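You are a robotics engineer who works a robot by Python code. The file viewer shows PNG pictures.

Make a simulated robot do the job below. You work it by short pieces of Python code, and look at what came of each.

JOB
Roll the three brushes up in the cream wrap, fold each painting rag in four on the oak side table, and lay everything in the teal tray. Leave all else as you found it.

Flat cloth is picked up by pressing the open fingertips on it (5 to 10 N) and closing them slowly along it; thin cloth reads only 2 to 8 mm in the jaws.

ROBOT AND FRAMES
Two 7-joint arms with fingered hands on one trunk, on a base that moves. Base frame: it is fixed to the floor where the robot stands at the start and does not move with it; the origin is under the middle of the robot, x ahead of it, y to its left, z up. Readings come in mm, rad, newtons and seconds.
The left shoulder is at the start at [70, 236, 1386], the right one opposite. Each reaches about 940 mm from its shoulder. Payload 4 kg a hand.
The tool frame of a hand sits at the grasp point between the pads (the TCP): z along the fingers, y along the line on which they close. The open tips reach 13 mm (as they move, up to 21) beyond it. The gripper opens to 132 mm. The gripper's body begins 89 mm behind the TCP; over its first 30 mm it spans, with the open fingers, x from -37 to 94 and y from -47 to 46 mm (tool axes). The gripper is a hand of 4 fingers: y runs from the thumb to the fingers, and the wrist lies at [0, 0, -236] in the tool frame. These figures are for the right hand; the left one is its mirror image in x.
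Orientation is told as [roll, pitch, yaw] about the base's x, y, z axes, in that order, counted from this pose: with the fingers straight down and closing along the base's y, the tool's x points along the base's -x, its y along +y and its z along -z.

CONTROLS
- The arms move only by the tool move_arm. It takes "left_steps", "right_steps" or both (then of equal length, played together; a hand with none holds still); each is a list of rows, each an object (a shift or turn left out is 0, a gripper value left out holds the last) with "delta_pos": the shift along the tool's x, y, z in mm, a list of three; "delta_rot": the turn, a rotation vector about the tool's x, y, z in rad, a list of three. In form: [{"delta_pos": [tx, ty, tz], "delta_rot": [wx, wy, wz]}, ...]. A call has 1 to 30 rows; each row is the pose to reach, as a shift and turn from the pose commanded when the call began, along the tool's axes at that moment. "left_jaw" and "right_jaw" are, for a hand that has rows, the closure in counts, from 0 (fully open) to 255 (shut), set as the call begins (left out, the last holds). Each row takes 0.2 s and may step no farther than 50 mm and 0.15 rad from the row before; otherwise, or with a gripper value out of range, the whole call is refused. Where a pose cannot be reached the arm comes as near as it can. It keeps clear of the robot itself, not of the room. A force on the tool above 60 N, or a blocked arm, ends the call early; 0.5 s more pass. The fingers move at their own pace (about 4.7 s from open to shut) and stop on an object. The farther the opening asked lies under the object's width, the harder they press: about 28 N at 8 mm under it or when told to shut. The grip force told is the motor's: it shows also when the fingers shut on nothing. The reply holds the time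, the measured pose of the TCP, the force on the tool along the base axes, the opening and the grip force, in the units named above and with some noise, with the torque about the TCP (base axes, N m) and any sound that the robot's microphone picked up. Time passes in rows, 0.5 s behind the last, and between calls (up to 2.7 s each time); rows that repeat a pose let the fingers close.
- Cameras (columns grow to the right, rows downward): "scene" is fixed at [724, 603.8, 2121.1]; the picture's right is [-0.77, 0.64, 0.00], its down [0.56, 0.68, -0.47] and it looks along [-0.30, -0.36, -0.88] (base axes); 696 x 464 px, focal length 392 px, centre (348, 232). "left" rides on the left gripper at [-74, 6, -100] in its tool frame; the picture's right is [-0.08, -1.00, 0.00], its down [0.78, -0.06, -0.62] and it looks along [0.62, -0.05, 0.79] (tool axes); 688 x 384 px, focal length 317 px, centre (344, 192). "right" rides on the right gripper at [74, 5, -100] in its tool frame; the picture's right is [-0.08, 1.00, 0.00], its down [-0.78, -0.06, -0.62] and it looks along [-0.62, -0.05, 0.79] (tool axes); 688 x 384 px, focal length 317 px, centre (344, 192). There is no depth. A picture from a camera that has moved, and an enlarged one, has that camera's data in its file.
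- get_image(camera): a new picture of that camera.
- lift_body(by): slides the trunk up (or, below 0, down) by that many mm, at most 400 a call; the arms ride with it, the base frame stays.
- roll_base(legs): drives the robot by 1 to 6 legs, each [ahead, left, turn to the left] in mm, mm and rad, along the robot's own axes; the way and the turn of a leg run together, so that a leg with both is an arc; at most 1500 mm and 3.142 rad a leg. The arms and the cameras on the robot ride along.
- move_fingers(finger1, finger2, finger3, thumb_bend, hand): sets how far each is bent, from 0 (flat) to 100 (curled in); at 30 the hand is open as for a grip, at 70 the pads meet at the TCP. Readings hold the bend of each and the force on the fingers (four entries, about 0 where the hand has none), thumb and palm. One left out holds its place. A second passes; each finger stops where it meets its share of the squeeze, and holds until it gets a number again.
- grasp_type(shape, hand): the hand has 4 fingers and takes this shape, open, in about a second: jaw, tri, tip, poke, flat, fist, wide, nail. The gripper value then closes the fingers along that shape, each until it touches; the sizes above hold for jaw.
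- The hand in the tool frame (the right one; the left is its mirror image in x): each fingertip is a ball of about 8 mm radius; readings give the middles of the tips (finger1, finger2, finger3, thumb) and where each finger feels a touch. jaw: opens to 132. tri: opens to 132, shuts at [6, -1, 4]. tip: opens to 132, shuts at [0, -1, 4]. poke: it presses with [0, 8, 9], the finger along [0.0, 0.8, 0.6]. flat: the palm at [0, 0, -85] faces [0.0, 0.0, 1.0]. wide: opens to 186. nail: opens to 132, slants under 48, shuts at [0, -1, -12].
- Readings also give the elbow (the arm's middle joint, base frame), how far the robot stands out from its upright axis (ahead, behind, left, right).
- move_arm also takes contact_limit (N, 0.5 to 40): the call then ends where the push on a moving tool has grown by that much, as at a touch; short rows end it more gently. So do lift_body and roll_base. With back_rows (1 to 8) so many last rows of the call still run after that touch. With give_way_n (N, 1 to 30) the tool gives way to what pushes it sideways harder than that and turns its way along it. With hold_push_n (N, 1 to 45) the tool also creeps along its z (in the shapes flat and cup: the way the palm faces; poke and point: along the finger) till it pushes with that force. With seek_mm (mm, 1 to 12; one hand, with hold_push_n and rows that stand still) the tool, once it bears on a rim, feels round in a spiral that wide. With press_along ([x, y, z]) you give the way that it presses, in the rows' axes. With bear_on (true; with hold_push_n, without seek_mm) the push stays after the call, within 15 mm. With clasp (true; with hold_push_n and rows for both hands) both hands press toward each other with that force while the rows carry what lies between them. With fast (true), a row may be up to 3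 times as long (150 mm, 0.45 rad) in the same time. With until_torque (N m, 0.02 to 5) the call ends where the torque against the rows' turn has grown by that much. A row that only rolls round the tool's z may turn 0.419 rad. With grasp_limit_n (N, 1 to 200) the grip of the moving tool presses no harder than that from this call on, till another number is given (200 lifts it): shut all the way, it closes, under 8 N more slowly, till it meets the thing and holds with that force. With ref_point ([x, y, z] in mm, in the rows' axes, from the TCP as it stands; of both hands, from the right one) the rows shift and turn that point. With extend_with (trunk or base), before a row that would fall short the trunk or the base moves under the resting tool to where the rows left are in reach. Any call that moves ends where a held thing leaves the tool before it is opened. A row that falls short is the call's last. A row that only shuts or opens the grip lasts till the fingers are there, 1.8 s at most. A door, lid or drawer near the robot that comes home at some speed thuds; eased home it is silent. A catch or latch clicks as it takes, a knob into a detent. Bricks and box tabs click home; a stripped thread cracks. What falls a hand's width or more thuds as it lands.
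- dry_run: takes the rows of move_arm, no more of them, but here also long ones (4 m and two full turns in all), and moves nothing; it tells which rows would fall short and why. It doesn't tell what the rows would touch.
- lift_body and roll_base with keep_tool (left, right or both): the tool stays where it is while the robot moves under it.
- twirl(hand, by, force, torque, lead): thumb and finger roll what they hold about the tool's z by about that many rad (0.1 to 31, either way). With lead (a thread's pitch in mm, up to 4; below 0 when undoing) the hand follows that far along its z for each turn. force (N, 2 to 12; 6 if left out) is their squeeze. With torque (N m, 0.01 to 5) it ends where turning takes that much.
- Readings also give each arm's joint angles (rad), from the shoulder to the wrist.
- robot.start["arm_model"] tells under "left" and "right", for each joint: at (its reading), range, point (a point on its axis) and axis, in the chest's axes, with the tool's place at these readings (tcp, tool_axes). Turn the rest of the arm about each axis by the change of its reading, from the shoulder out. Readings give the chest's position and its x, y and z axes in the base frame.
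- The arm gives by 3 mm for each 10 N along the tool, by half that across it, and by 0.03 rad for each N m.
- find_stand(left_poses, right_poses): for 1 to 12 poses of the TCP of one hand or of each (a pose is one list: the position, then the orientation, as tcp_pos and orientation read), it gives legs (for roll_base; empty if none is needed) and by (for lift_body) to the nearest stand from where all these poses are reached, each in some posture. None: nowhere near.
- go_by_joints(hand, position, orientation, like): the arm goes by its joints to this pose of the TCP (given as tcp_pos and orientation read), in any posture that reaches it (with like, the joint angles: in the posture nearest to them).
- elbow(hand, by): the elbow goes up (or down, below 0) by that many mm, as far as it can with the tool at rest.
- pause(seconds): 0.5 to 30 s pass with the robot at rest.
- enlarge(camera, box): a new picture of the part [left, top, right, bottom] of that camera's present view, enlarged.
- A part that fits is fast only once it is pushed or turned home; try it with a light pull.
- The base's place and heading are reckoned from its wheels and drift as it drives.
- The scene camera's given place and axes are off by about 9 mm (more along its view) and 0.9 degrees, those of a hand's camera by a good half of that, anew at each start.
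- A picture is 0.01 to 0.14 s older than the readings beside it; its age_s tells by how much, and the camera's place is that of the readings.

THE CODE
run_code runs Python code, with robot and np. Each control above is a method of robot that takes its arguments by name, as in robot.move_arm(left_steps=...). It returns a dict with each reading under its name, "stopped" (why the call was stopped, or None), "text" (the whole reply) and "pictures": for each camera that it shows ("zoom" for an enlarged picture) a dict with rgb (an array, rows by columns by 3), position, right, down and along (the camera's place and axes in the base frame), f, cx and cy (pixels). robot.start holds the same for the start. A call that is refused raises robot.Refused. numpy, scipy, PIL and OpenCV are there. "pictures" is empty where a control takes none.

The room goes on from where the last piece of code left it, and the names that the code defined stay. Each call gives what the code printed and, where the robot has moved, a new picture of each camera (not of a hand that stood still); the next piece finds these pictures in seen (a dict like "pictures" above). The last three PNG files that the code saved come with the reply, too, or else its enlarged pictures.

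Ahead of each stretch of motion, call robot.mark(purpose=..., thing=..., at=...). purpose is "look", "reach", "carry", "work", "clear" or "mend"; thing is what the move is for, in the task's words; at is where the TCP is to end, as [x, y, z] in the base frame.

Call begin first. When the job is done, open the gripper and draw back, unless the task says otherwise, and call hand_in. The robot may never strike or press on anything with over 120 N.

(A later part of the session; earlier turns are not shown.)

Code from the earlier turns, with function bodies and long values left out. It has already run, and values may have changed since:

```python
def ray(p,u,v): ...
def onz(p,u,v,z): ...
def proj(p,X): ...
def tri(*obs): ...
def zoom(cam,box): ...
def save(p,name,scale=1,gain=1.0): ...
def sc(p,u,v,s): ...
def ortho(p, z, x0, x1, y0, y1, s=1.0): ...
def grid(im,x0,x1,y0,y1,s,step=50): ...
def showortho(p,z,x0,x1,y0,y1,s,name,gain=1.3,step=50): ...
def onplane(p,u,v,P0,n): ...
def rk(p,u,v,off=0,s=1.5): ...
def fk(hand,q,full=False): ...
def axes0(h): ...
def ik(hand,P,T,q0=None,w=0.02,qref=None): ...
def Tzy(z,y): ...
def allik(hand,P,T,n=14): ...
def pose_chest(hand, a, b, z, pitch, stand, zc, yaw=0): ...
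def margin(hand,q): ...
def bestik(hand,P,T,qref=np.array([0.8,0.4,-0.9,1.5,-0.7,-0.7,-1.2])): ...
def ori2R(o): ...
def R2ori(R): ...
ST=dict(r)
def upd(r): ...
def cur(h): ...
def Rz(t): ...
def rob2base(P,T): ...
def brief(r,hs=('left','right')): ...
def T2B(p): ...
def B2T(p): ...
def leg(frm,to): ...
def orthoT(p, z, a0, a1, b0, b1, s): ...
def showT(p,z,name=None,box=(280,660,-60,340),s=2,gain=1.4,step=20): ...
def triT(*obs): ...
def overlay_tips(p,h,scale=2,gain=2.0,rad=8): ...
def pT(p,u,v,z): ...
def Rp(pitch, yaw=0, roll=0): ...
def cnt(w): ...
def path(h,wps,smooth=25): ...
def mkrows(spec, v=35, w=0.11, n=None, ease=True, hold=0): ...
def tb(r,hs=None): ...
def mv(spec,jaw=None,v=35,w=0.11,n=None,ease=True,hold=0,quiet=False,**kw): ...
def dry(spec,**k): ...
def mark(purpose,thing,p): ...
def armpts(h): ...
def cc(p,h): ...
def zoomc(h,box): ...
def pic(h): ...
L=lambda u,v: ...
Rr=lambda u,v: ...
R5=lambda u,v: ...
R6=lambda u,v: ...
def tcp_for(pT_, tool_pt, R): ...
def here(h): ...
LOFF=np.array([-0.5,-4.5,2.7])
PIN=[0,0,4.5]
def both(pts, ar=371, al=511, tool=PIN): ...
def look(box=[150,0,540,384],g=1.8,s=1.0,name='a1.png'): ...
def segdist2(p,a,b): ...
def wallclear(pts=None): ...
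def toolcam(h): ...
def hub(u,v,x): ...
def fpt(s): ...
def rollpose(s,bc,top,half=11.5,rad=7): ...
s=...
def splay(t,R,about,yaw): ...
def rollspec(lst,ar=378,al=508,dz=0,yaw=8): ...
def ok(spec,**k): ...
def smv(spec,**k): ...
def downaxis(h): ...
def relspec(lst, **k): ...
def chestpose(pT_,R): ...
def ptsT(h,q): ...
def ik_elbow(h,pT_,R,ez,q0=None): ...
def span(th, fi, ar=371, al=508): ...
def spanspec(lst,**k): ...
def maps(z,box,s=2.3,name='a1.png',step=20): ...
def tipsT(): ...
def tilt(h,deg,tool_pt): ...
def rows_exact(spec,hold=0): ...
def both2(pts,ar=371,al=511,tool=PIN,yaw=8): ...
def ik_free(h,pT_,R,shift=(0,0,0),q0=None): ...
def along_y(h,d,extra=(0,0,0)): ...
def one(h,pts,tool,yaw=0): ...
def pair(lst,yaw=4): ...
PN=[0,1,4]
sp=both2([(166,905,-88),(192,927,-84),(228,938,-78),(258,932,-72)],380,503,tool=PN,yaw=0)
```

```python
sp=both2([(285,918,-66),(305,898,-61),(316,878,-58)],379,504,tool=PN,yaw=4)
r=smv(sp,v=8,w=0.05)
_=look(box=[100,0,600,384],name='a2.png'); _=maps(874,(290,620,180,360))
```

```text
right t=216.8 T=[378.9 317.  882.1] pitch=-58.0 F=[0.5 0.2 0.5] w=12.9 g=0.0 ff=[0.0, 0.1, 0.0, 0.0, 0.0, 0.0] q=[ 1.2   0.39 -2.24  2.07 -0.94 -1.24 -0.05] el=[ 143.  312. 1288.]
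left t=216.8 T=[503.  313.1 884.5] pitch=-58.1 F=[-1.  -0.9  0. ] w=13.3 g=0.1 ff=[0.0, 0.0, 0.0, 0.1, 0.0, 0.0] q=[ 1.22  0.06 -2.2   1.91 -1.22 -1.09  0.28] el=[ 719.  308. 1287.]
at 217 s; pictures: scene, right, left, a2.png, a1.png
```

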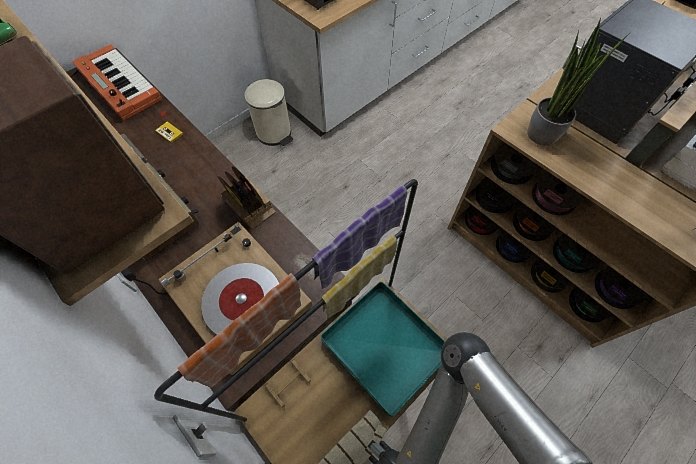

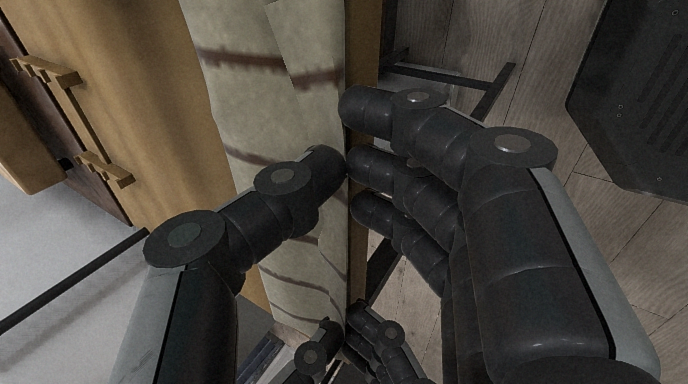

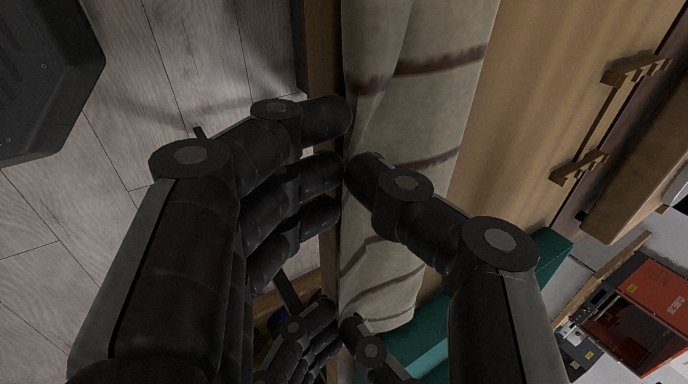

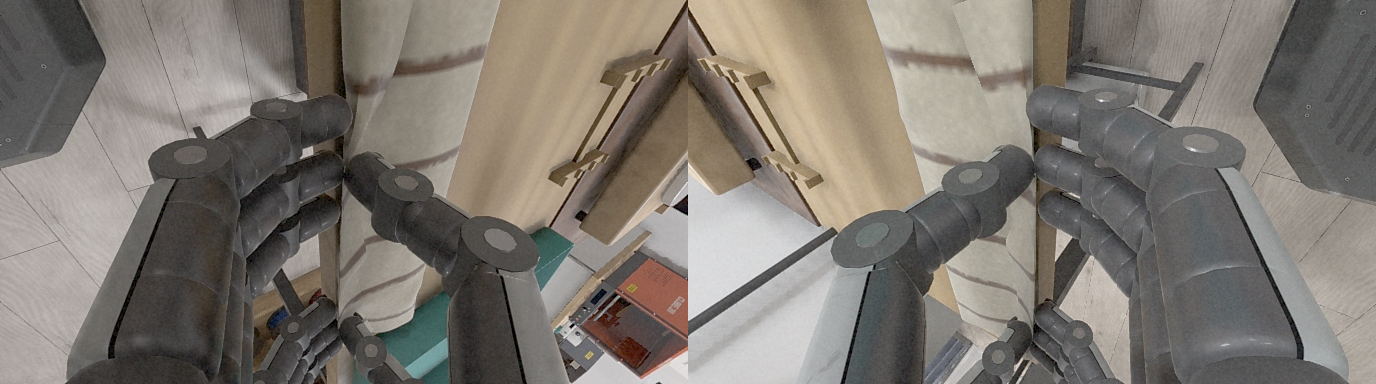

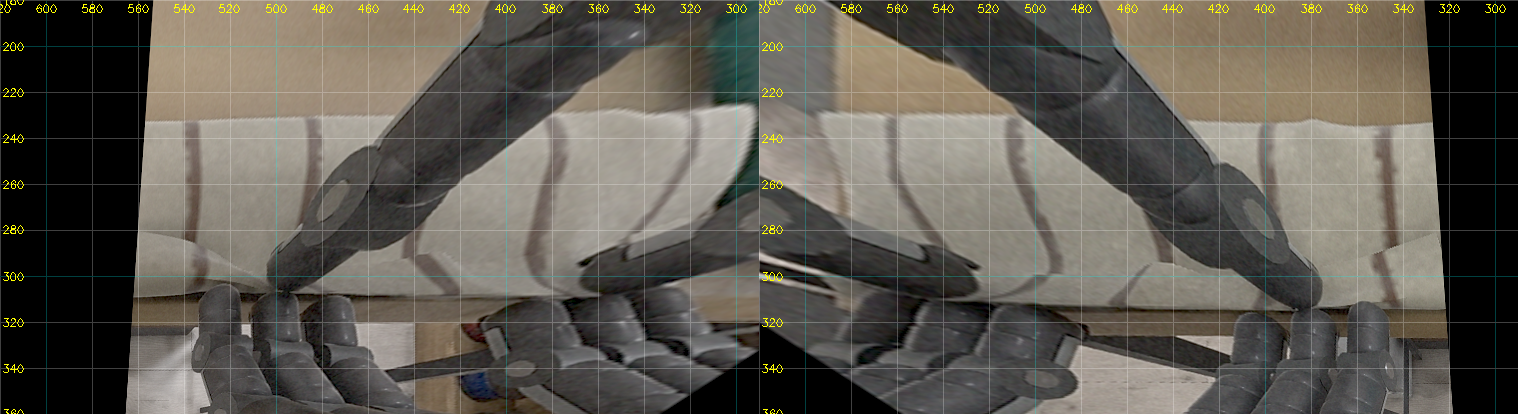

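```python
sp=both2([(328,870,-57)],379,504,tool=PN,yaw=4)
r=smv(sp,v=4,w=0.05)
_=maps(874,(290,620,180,360))
```

```text
right t=218.5 T=[378.3 329.7 873.5] pitch=-57.3 F=[0.9 0.1 0.4] w=12.9 g=0.1 ff=[0.0, 0.1, 0.1, 0.0, 0.0, 0.0] q=[ 1.18  0.36 -2.27  2.07 -0.93 -1.28 -0.02] el=[ 151.  313. 1279.]
left t=218.5 T=[502.5 324.5 876.5] pitch=-56.8 F=[-1.1 -0.6 -0.4] w=13.3 g=0.1 ff=[0.1, 0.0, 0.0, 0.0, 0.0, 0.0] q=[ 1.18  0.03 -2.22  1.89 -1.27 -1.14  0.35] el=[ 709.  314. 1274.]
at 218 s; pictures: scene, right, left, a1.png
```

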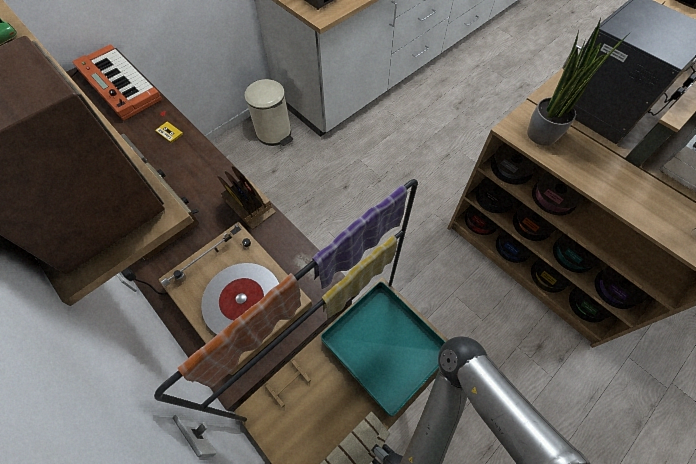

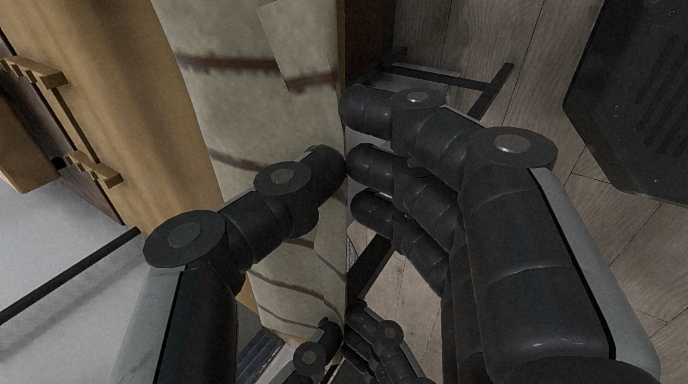

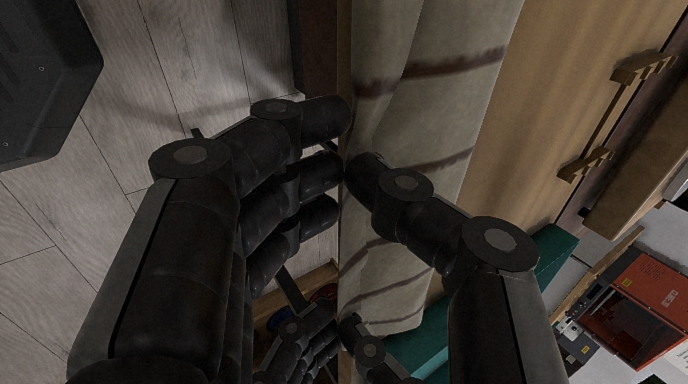

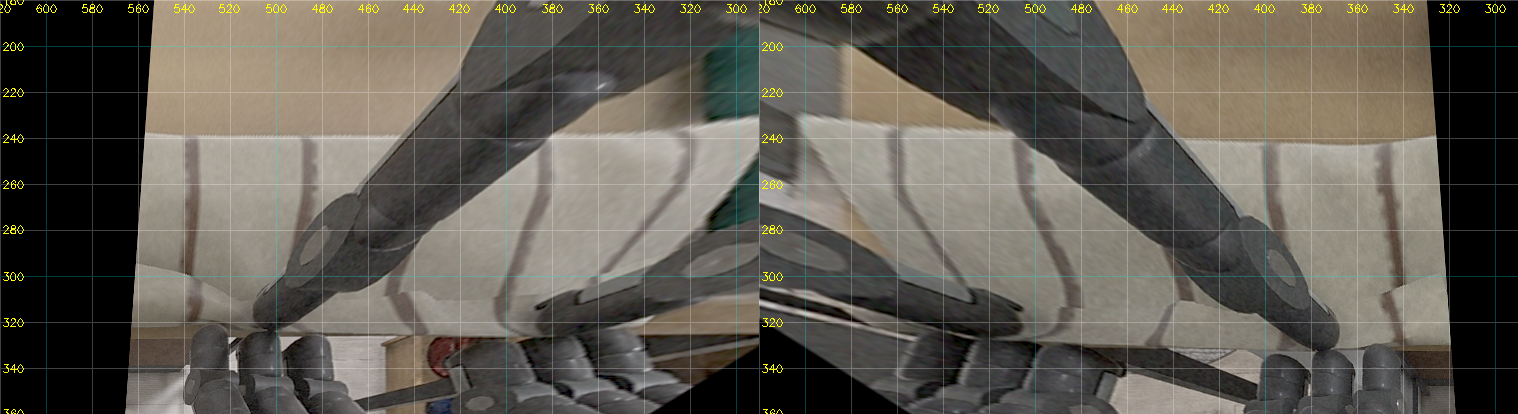

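```python
mark("clear","cream wrap",[380,335,880])
r=smv({h:[(here(h)[0]+[0,5,5],None)] for h in('left','right')},jaw={'left':56,'right':56},n=8,ease=False,hold=1)
_=look(box=[100,0,600,384],name='a2.png'); _=maps(868,(290,620,180,360))
```

```text
left t=221.4 T=[503.6 329.9 881.1] pitch=-56.8 F=[ 0.1 -0.2 -0.4] w=54.8 g=0.1 ff=[0.0, 0.1, 0.1, 0.1, 0.0, 0.0] q=[ 1.16  0.03 -2.21  1.91 -1.34 -1.16  0.4 ] el=[ 708.  316. 1270.]
right t=221.4 T=[378.4 335.  878.7] pitch=-57.3 F=[-0.3  0.2  0.5] w=55.5 g=0.0 ff=[0.0, 0.0, 0.0, 0.0, 0.1, 0.1] q=[ 1.14  0.39 -2.21  2.08 -1.01 -1.31 -0.01] el=[ 141.  321. 1269.]
at 221 s; pictures: scene, right, left, a2.png, a1.png
```

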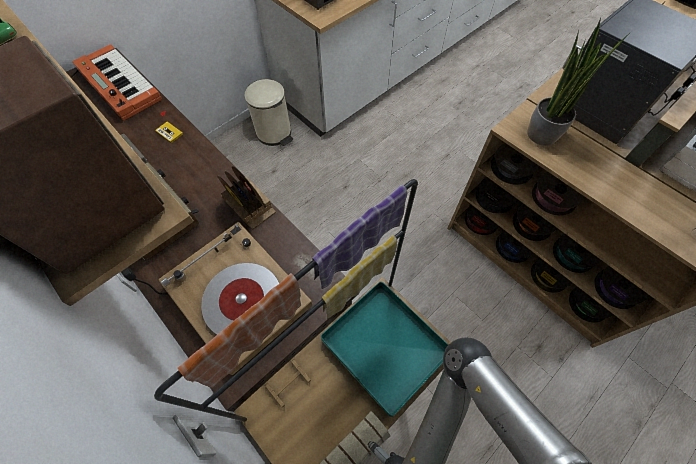

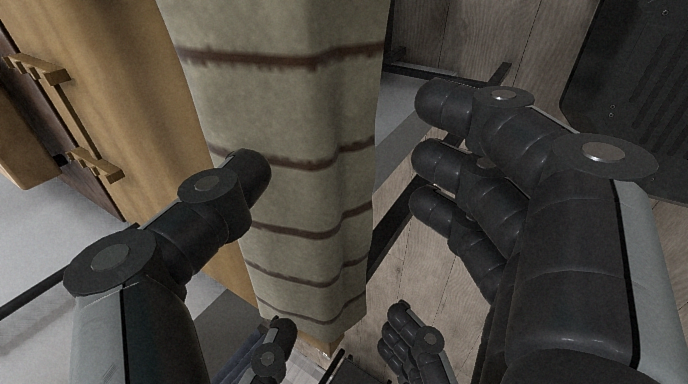

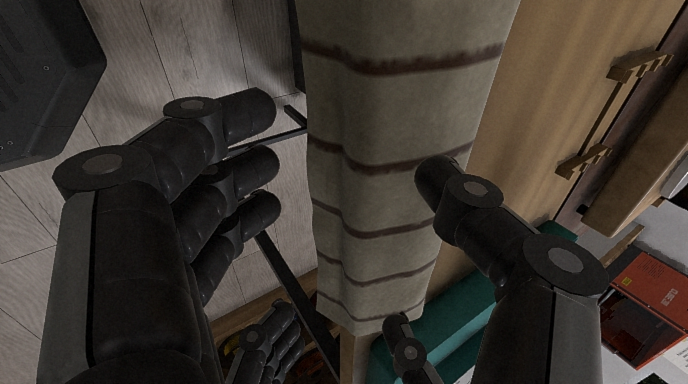

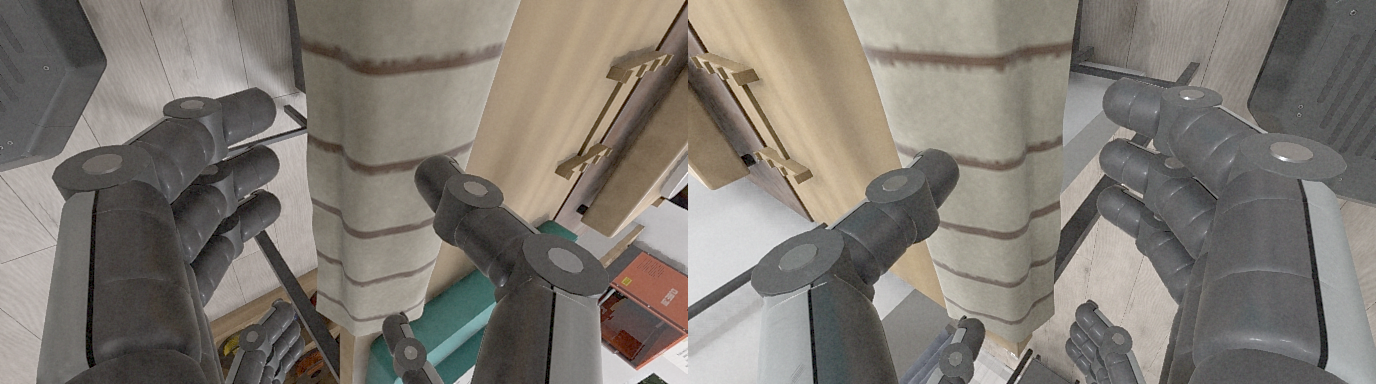

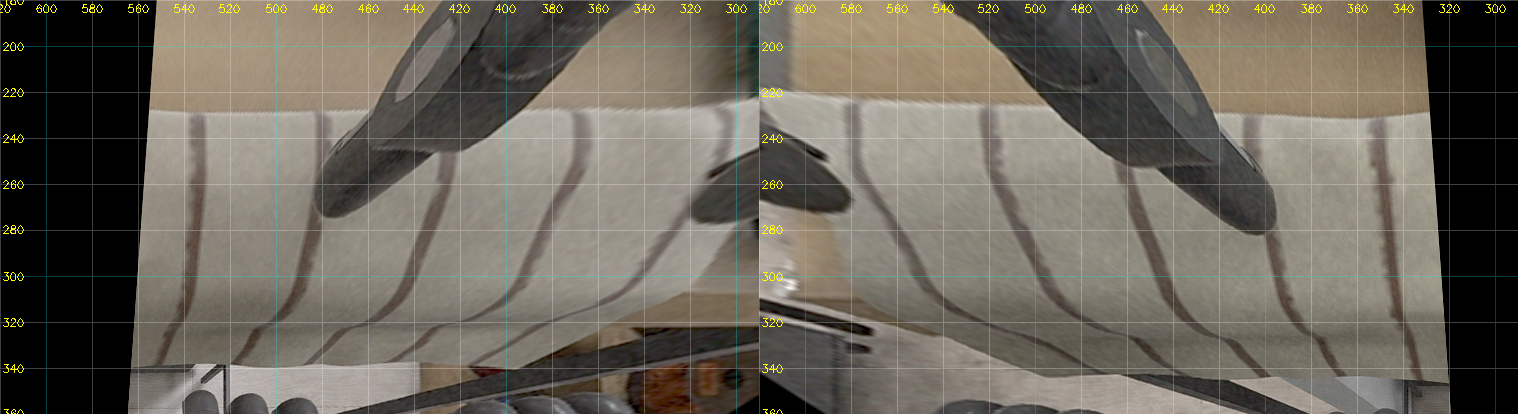

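```python
import inspect
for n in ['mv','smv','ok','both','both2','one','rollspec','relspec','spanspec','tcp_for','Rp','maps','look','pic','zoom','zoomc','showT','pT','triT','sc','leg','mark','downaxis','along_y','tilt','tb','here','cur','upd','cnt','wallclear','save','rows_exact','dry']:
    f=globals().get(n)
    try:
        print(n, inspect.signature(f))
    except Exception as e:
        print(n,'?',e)
print(PIN,PN,LOFF)
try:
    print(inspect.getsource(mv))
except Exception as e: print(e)
```

```text
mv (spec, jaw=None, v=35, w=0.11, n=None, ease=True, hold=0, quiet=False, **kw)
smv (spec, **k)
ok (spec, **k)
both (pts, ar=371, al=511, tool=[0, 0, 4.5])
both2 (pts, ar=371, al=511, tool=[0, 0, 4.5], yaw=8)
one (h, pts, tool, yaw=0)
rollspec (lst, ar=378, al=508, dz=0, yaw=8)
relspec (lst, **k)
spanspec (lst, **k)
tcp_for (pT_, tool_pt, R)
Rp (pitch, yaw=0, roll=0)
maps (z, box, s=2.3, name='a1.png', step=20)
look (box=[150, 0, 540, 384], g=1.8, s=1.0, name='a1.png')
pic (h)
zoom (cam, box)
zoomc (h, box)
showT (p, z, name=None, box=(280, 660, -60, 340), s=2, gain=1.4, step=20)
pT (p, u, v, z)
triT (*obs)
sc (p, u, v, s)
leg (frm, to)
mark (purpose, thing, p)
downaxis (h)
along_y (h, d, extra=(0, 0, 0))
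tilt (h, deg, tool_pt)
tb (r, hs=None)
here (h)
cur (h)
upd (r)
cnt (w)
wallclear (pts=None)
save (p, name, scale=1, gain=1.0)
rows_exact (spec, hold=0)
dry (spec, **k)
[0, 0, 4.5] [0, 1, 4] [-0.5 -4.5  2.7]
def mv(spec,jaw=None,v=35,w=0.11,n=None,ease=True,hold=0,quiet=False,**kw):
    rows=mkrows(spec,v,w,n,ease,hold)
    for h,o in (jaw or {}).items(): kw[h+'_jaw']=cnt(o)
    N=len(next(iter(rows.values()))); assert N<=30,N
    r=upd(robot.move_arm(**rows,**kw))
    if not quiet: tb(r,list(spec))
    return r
at 221 s; pictures: none, as the robot has not moved
```

```python
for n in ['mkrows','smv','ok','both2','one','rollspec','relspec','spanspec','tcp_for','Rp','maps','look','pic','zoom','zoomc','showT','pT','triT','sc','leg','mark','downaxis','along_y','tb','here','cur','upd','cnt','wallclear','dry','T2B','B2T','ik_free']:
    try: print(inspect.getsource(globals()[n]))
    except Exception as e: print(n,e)
look()
s=robot.get_image('scene')['pictures']['scene']; save(s,'a2.png',scale=2)
```

```text
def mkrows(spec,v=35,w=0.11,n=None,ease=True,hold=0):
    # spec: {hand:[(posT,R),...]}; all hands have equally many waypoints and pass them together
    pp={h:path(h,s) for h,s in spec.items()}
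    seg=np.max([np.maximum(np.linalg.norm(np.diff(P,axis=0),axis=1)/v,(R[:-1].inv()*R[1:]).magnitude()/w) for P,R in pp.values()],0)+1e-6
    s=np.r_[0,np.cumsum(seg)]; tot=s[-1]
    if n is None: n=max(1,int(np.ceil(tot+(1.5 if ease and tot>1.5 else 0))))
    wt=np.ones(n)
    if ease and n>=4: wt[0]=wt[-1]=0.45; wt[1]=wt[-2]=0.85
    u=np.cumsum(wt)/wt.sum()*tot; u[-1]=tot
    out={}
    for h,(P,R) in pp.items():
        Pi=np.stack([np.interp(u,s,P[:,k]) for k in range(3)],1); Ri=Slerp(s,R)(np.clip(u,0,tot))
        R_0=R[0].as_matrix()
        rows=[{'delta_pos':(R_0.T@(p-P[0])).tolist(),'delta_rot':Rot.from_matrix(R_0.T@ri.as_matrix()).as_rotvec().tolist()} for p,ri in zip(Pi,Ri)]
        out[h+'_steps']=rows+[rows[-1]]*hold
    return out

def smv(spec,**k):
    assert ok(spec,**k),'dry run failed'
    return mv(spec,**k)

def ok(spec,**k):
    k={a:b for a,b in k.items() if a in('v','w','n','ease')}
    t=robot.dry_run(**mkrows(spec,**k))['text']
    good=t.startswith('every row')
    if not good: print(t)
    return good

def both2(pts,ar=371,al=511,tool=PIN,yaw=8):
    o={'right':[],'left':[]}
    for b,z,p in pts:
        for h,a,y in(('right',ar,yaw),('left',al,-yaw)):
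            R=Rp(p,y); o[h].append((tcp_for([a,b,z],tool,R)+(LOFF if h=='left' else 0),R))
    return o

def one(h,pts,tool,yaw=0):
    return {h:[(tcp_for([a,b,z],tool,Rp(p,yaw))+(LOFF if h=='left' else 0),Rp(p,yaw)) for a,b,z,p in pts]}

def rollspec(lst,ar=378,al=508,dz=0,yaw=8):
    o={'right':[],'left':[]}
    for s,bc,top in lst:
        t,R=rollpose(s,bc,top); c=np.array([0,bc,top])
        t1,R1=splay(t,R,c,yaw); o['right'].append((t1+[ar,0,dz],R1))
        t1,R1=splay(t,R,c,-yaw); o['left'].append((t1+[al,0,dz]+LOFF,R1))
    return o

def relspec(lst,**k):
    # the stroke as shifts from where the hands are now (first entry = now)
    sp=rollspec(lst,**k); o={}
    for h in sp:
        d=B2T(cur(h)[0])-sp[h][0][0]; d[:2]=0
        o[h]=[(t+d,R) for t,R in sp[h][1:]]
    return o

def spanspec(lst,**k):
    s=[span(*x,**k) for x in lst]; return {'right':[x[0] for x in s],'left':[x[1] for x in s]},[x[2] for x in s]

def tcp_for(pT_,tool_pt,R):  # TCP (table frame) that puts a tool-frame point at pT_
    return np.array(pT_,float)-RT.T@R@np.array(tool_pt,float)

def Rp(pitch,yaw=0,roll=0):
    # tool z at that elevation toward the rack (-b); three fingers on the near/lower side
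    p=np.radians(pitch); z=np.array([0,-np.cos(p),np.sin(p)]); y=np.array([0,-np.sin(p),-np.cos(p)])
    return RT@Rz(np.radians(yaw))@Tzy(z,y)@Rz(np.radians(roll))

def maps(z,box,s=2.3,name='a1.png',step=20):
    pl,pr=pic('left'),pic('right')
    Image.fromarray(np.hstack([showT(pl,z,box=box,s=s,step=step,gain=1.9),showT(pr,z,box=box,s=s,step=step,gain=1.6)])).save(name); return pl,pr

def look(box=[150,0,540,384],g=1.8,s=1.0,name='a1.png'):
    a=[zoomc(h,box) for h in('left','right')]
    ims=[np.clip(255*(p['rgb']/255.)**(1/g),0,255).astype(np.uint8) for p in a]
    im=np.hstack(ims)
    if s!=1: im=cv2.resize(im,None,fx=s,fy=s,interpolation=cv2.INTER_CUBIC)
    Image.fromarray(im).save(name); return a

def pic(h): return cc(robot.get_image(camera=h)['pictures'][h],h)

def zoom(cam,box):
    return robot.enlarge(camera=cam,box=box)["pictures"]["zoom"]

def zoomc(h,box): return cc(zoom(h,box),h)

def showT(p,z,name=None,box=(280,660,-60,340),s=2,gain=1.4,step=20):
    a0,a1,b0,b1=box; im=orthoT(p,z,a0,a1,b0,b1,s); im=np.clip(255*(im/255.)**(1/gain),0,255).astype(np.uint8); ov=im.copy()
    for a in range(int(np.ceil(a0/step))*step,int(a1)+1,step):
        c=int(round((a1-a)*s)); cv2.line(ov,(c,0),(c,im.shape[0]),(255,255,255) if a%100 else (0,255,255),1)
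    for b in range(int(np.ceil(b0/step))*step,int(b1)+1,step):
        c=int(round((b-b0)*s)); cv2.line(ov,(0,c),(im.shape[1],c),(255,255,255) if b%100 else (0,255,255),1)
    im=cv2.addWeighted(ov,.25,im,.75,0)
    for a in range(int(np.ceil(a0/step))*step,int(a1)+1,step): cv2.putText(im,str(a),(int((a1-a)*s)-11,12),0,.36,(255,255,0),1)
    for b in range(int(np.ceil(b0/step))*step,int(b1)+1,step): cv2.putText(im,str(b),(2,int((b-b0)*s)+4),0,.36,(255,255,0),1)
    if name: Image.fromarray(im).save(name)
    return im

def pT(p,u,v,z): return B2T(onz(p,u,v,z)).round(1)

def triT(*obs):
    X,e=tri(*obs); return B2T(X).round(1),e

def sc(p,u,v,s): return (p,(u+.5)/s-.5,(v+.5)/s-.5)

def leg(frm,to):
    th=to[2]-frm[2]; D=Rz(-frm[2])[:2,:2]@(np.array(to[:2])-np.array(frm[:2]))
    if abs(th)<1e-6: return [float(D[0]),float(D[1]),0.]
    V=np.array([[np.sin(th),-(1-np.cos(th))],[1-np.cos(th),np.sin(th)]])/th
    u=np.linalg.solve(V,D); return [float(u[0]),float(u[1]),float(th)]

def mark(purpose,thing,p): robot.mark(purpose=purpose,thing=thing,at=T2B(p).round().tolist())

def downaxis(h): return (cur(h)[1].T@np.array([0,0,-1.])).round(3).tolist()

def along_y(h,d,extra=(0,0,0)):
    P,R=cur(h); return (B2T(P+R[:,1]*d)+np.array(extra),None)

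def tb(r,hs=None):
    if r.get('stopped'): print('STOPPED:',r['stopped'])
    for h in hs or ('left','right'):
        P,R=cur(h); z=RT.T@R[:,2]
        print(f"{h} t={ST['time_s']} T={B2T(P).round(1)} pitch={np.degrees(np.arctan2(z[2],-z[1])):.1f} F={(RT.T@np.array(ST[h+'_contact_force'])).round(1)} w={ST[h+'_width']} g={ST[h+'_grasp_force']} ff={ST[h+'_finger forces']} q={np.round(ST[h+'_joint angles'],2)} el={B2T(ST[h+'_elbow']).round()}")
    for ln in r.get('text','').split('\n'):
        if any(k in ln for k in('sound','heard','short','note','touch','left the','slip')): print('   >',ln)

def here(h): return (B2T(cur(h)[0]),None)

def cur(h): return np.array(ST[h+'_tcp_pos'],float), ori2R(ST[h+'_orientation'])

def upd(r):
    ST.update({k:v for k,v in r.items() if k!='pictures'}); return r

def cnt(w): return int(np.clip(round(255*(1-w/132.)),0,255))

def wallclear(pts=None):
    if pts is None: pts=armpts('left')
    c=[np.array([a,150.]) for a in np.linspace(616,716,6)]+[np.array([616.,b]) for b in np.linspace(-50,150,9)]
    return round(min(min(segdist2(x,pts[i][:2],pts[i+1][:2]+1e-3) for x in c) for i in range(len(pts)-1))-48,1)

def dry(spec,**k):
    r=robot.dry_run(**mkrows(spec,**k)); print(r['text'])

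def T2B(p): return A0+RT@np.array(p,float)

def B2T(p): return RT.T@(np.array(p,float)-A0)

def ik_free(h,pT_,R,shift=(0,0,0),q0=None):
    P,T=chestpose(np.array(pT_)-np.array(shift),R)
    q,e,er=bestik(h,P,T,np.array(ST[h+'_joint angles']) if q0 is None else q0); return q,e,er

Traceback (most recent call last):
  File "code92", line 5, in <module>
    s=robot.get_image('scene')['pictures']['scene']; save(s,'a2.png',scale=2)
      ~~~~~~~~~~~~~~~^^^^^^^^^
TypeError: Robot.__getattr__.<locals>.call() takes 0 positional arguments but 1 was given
at 221 s; pictures: a1.png
```

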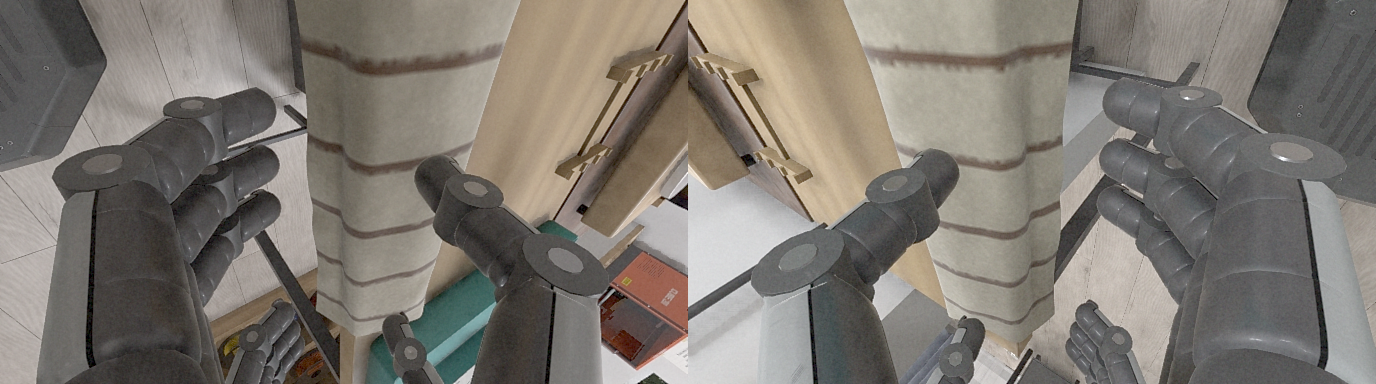

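```python
s=robot.get_image(camera='scene')['pictures']['scene']; save(s,'a2.png',scale=2)
tb({'text':''})
maps(870,(280,620,160,380),s=2.0)
```

```text
left t=221.4 T=[503.6 329.9 881.1] pitch=-56.8 F=[ 0.1 -0.2 -0.4] w=54.8 g=0.1 ff=[0.0, 0.1, 0.1, 0.1, 0.0, 0.0] q=[ 1.16  0.03 -2.21  1.91 -1.34 -1.16  0.4 ] el=[ 708.  316. 1270.]
right t=221.4 T=[378.4 335.  878.7] pitch=-57.3 F=[-0.3  0.2  0.5] w=55.5 g=0.0 ff=[0.0, 0.0, 0.0, 0.0, 0.1, 0.1] q=[ 1.14  0.39 -2.21  2.08 -1.01 -1.31 -0.01] el=[ 141.  321. 1269.]
at 221 s; pictures: a2.png, a1.png
```

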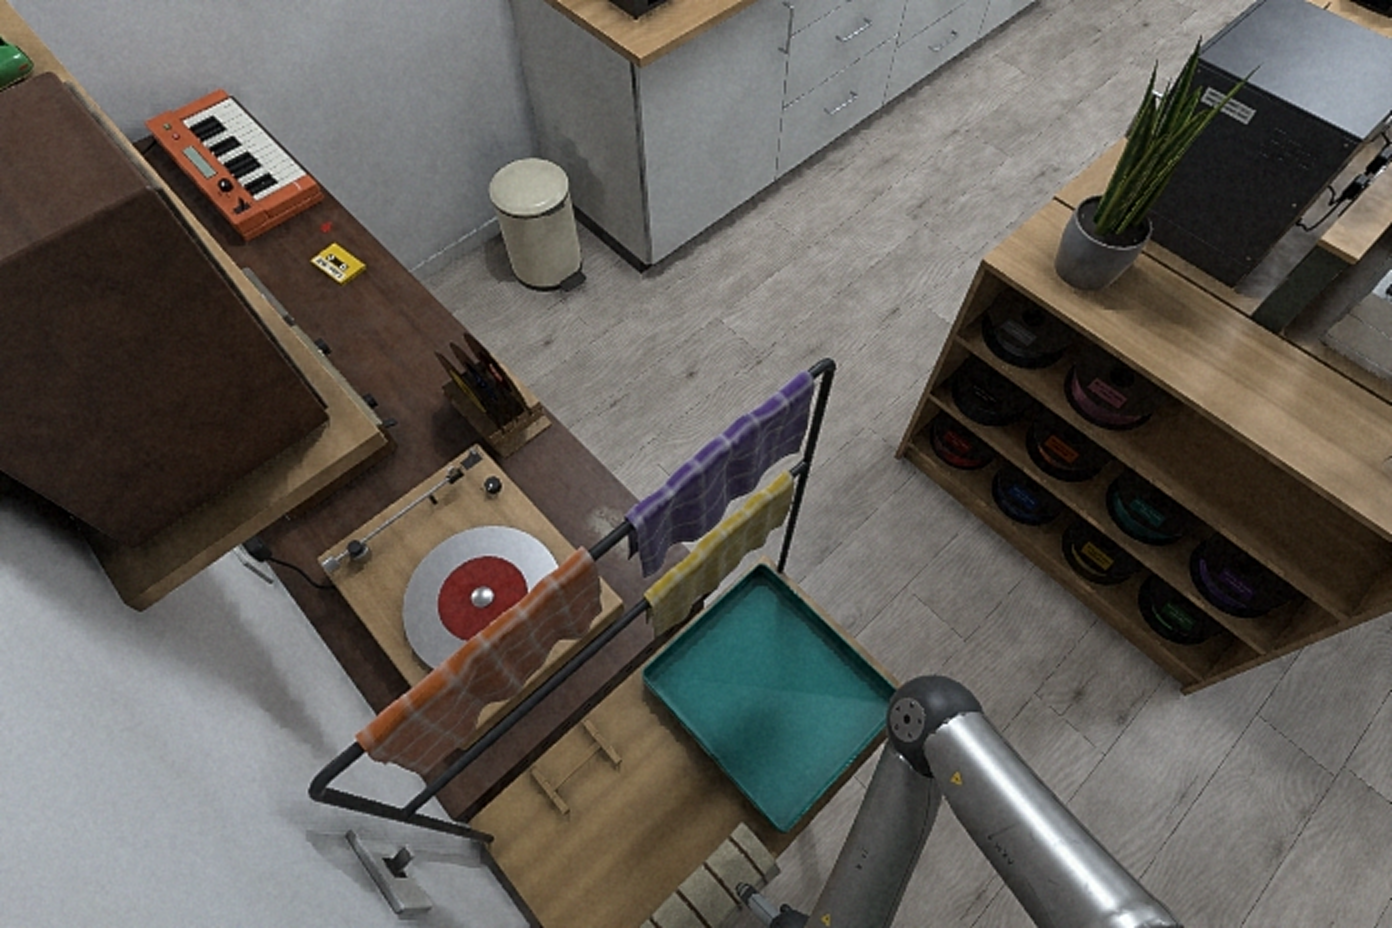

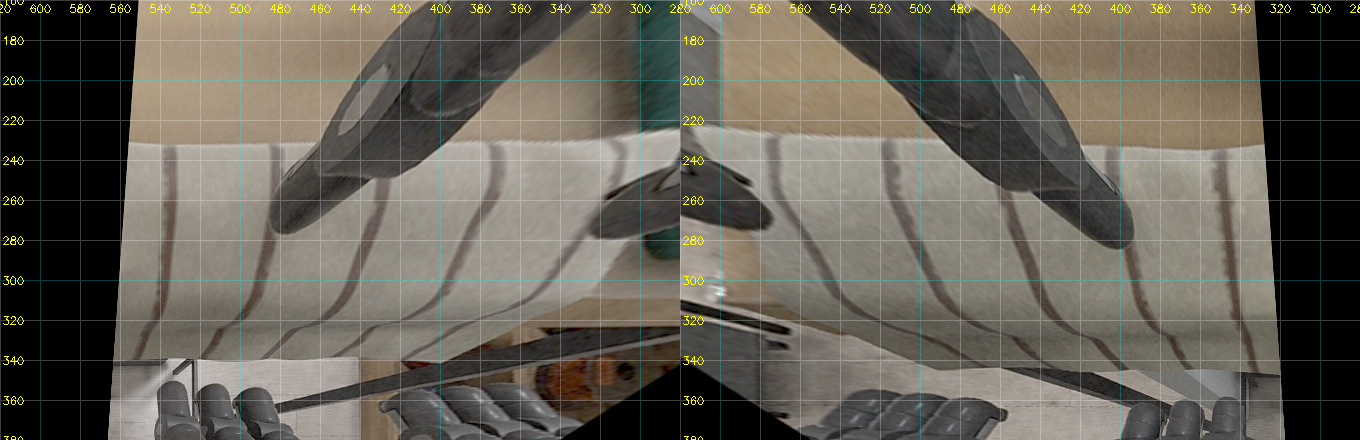

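```python
z=zoom('scene',[305,270,465,425]); save(z,'a1.png',scale=1.5,gain=1.3) ; print(z['rgb'].shape)
showT(z,850,name='a2.png',box=(-40,360,-60,360),s=2.2,gain=1.5)
```

```text
(464, 696, 3)
at 221 s; pictures: a1.png, a2.png
```

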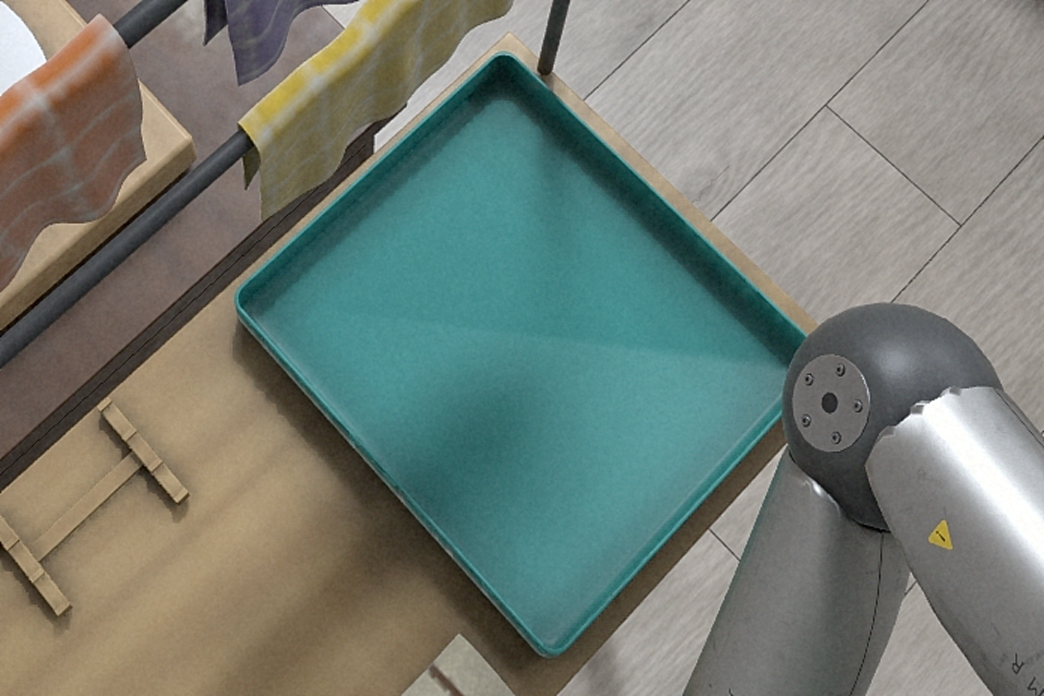

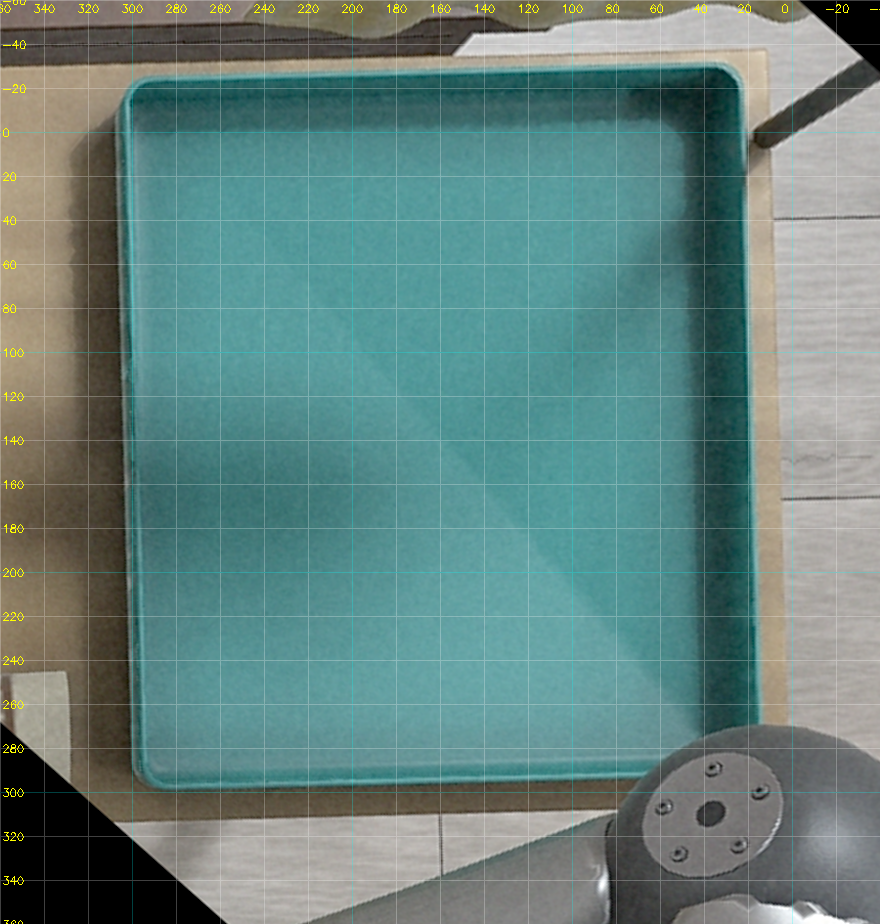

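```python
AR,AL=376,514
mark('reach','cream wrap with the brushes',[AR,260,875])
def vb(b,z,ar=None,al=None,p=-90,yaw=0):
    return both2([(b,z,p)],ar=ar or AR,al=al or AL,tool=[0,0,0],yaw=yaw)
def cat(*sp):
    o={}
    for s in sp:
        for h in s: o.setdefault(h,[]).extend(s[h])
    return o
sp=cat(vb(333,910,p=-62,yaw=3),vb(300,922,p=-76,yaw=1),vb(262,908))
r=smv(sp,jaw={'left':46,'right':46},v=22,w=0.09)
print(wallclear()); print(tipsT())
maps(872,(280,620,180,360),s=2.0); look(name='a2.png')
```

```text
right t=223.7 T=[376.8 261.8 909.2] pitch=-89.6 F=[-0.1 -0.2  0.5] w=47.0 g=0.1 ff=[0.0, 0.1, 0.0, 0.0, 0.0, 0.0] q=[ 1.26  0.49 -1.83  1.79 -1.22 -0.36 -0.27] el=[ 114.  309. 1321.]
left t=223.7 T=[513.2 257.  911.3] pitch=-90.3 F=[ 0.2  0.1 -0.1] w=45.9 g=0.2 ff=[0.1, 0.0, 0.1, 0.1, 0.0, 0.1] q=[ 1.38  0.21 -1.97  1.64 -1.14 -0.22 -0.18] el=[ 767.  293. 1346.]
61.7
left [array([536. , 288.2, 906.7]), array([513.6, 288.3, 906.3]), array([490.5, 288.1, 906.5]), array([513.3, 225.3, 907.5])] tq [-0.01  0.05  0.01]
right [array([353.9, 293.5, 904.5]), array([377.4, 293.2, 904.3]), array([399.3, 293.2, 903.5]), array([376.7, 228.5, 906.2])] tq [ 0.04 -0.02  0.  ]
None
at 224 s; pictures: scene, right, left, a1.png, a2.png
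```

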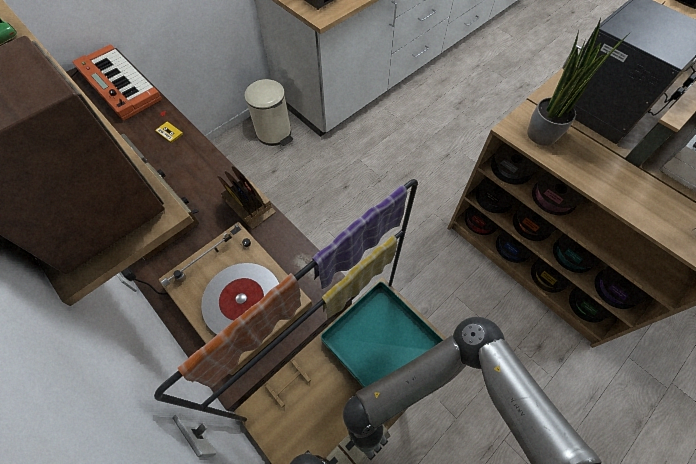

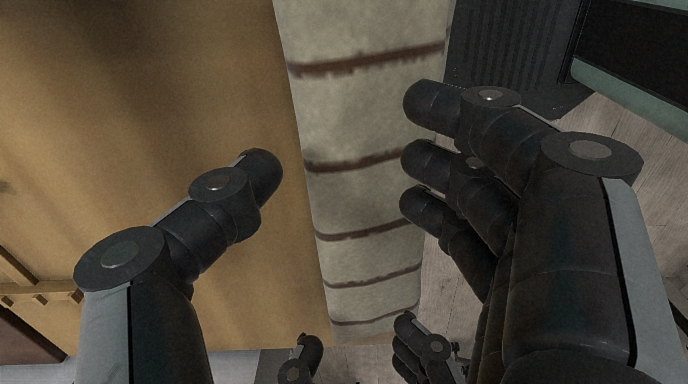

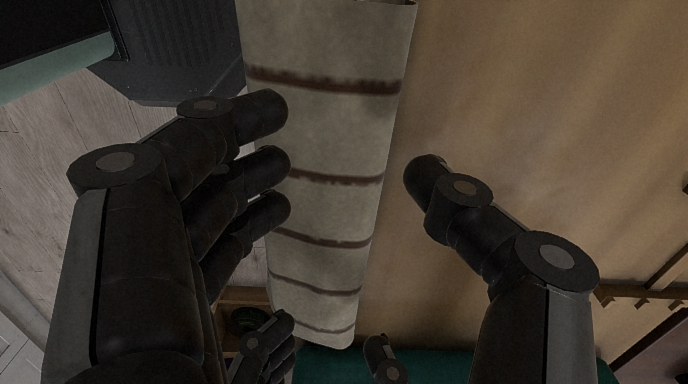

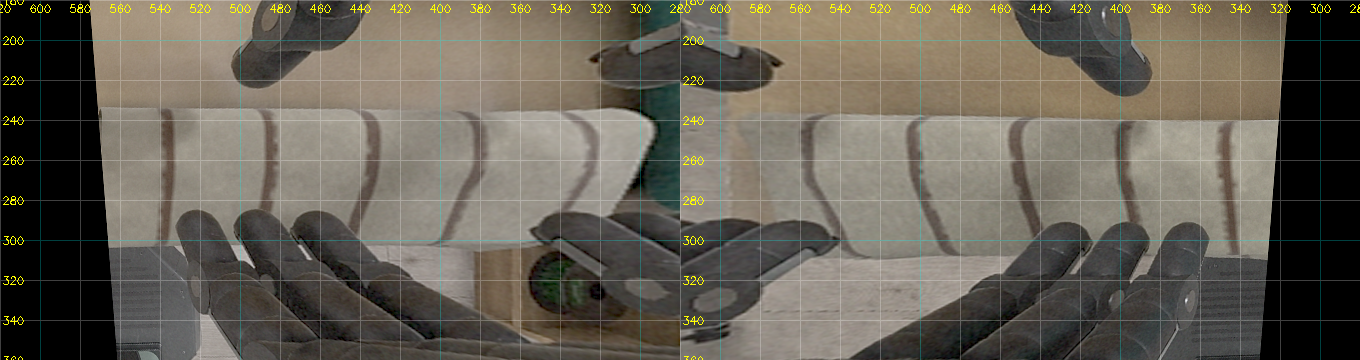

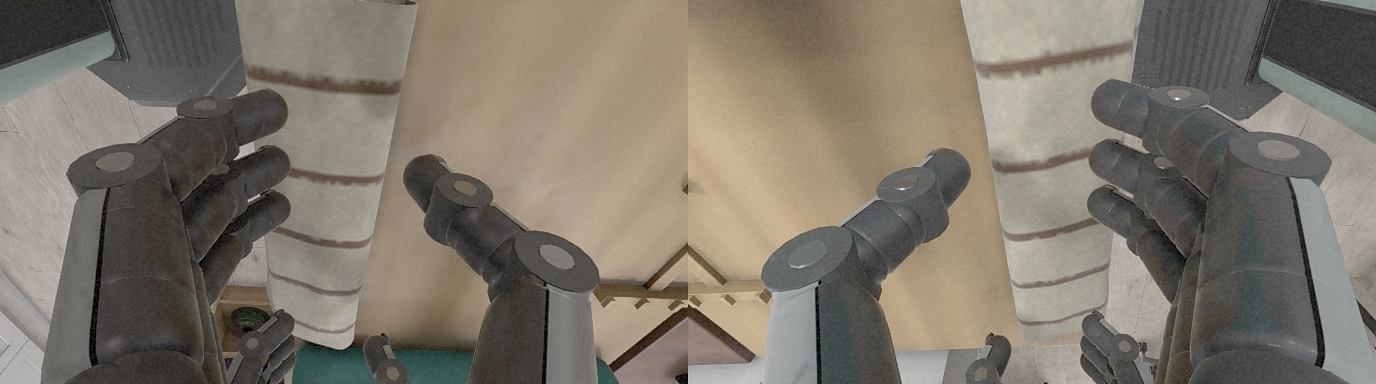

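```python
sp={'right':[([376.5,261,876],None)],'left':[([513.5,255.5,878.5],None)]}
r=mv(sp,v=9,contact_limit=4)
look(name='a2.png')
```

```text
right t=225.6 T=[376.1 261.4 875.2] pitch=-89.6 F=[0.6 0.2 2.9] w=47.0 g=0.0 ff=[0.0, 0.1, 0.0, 0.1, 0.0, 0.1] q=[ 1.21  0.48 -1.86  1.71 -1.15 -0.39 -0.34] el=[ 119.  314. 1302.]
left t=225.6 T=[513.1 256.  877.8] pitch=-90.2 F=[-0.1  0.1  0.2] w=45.9 g=0.0 ff=[0.0, 0.0, 0.1, 0.0, 0.0, 0.0] q=[ 1.32  0.19 -2.    1.56 -1.09 -0.24 -0.23] el=[ 761.  297. 1326.]
at 226 s; pictures: scene, right, left, a2.png
```

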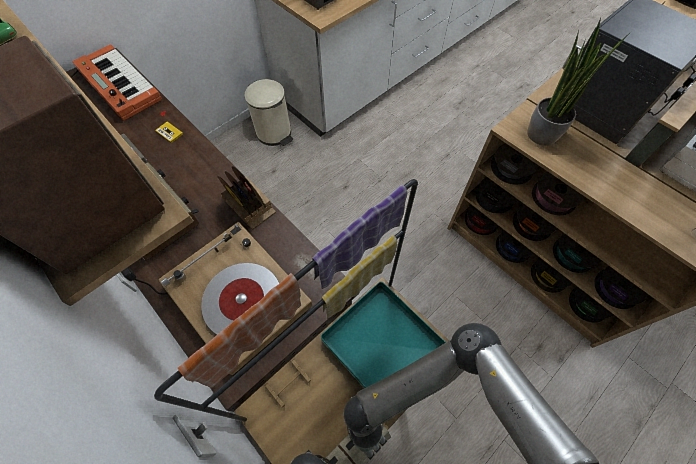

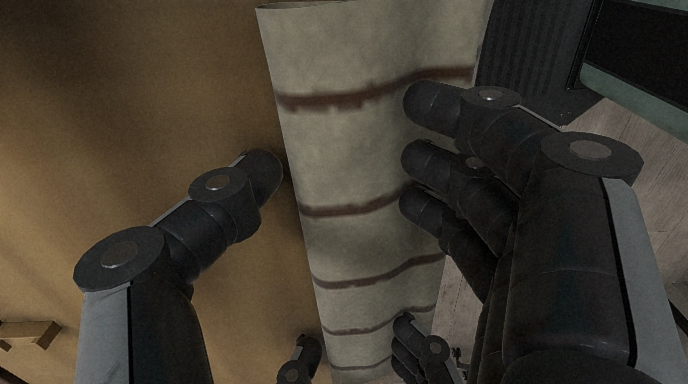

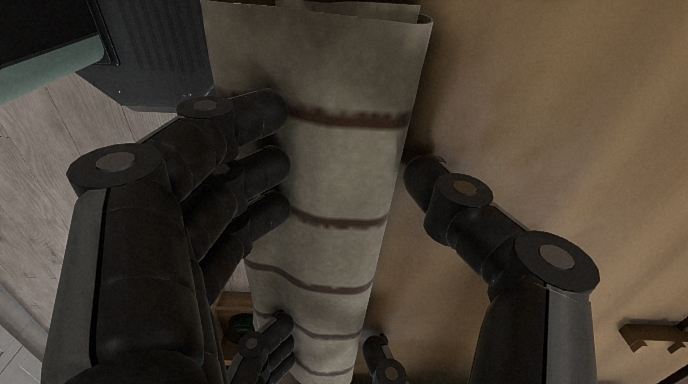

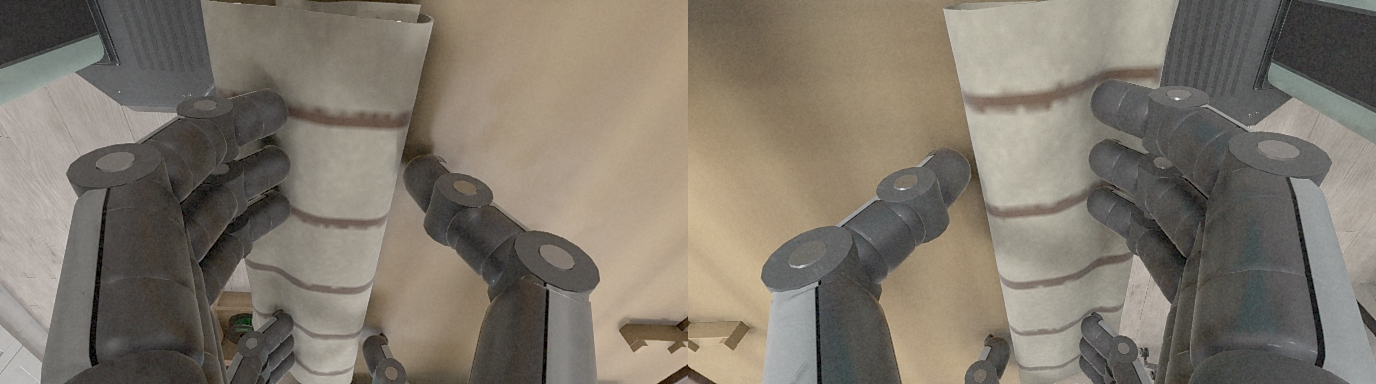

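```python
sp={h:[here(h)] for h in('right','left')}
r=mv(sp,n=9,jaw={'left':12,'right':12},hold_push_n=3.5,grasp_limit_n=6)
print(tipsT())
look(name='a2.png')
```

```text
right t=228.6 T=[376.2 262.2 877.1] pitch=-89.5 F=[ 0.2 -0.6  2.9] w=21.5 g=4.7 ff=[0.1, 0.0, 0.0, 0.0, 0.9, 0.0] q=[ 1.21  0.48 -1.86  1.72 -1.15 -0.39 -0.34] el=[ 119.  314. 1303.]
left t=228.6 T=[513.8 255.4 879.9] pitch=-90.1 F=[-0.2  0.1  5. ] w=19.2 g=4.9 ff=[0.0, 0.0, 0.0, 0.0, 0.5, 0.0] q=[ 1.32  0.19 -2.    1.56 -1.09 -0.24 -0.23] el=[ 760.  298. 1327.]
   > left_touch: [-, -, -, [0.0, -11.0, 8.9]]
   > right_touch: [-, -, -, [0.5, -11.7, 7.9]]
left [array([537.2, 271.5, 875.4]), array([513.9, 271.4, 875.2]), array([491.2, 272.9, 875.3]), array([513.9, 239. , 878.3])] tq [0.01 0.01 0.  ]
right [array([352.9, 278.8, 872.5]), array([376.3, 278.8, 871.6]), array([399.4, 279.2, 872. ]), array([376.5, 243.3, 874.1])] tq [ 0.03 -0.01  0.01]
None
at 229 s; pictures: scene, right, left, a2.png
```

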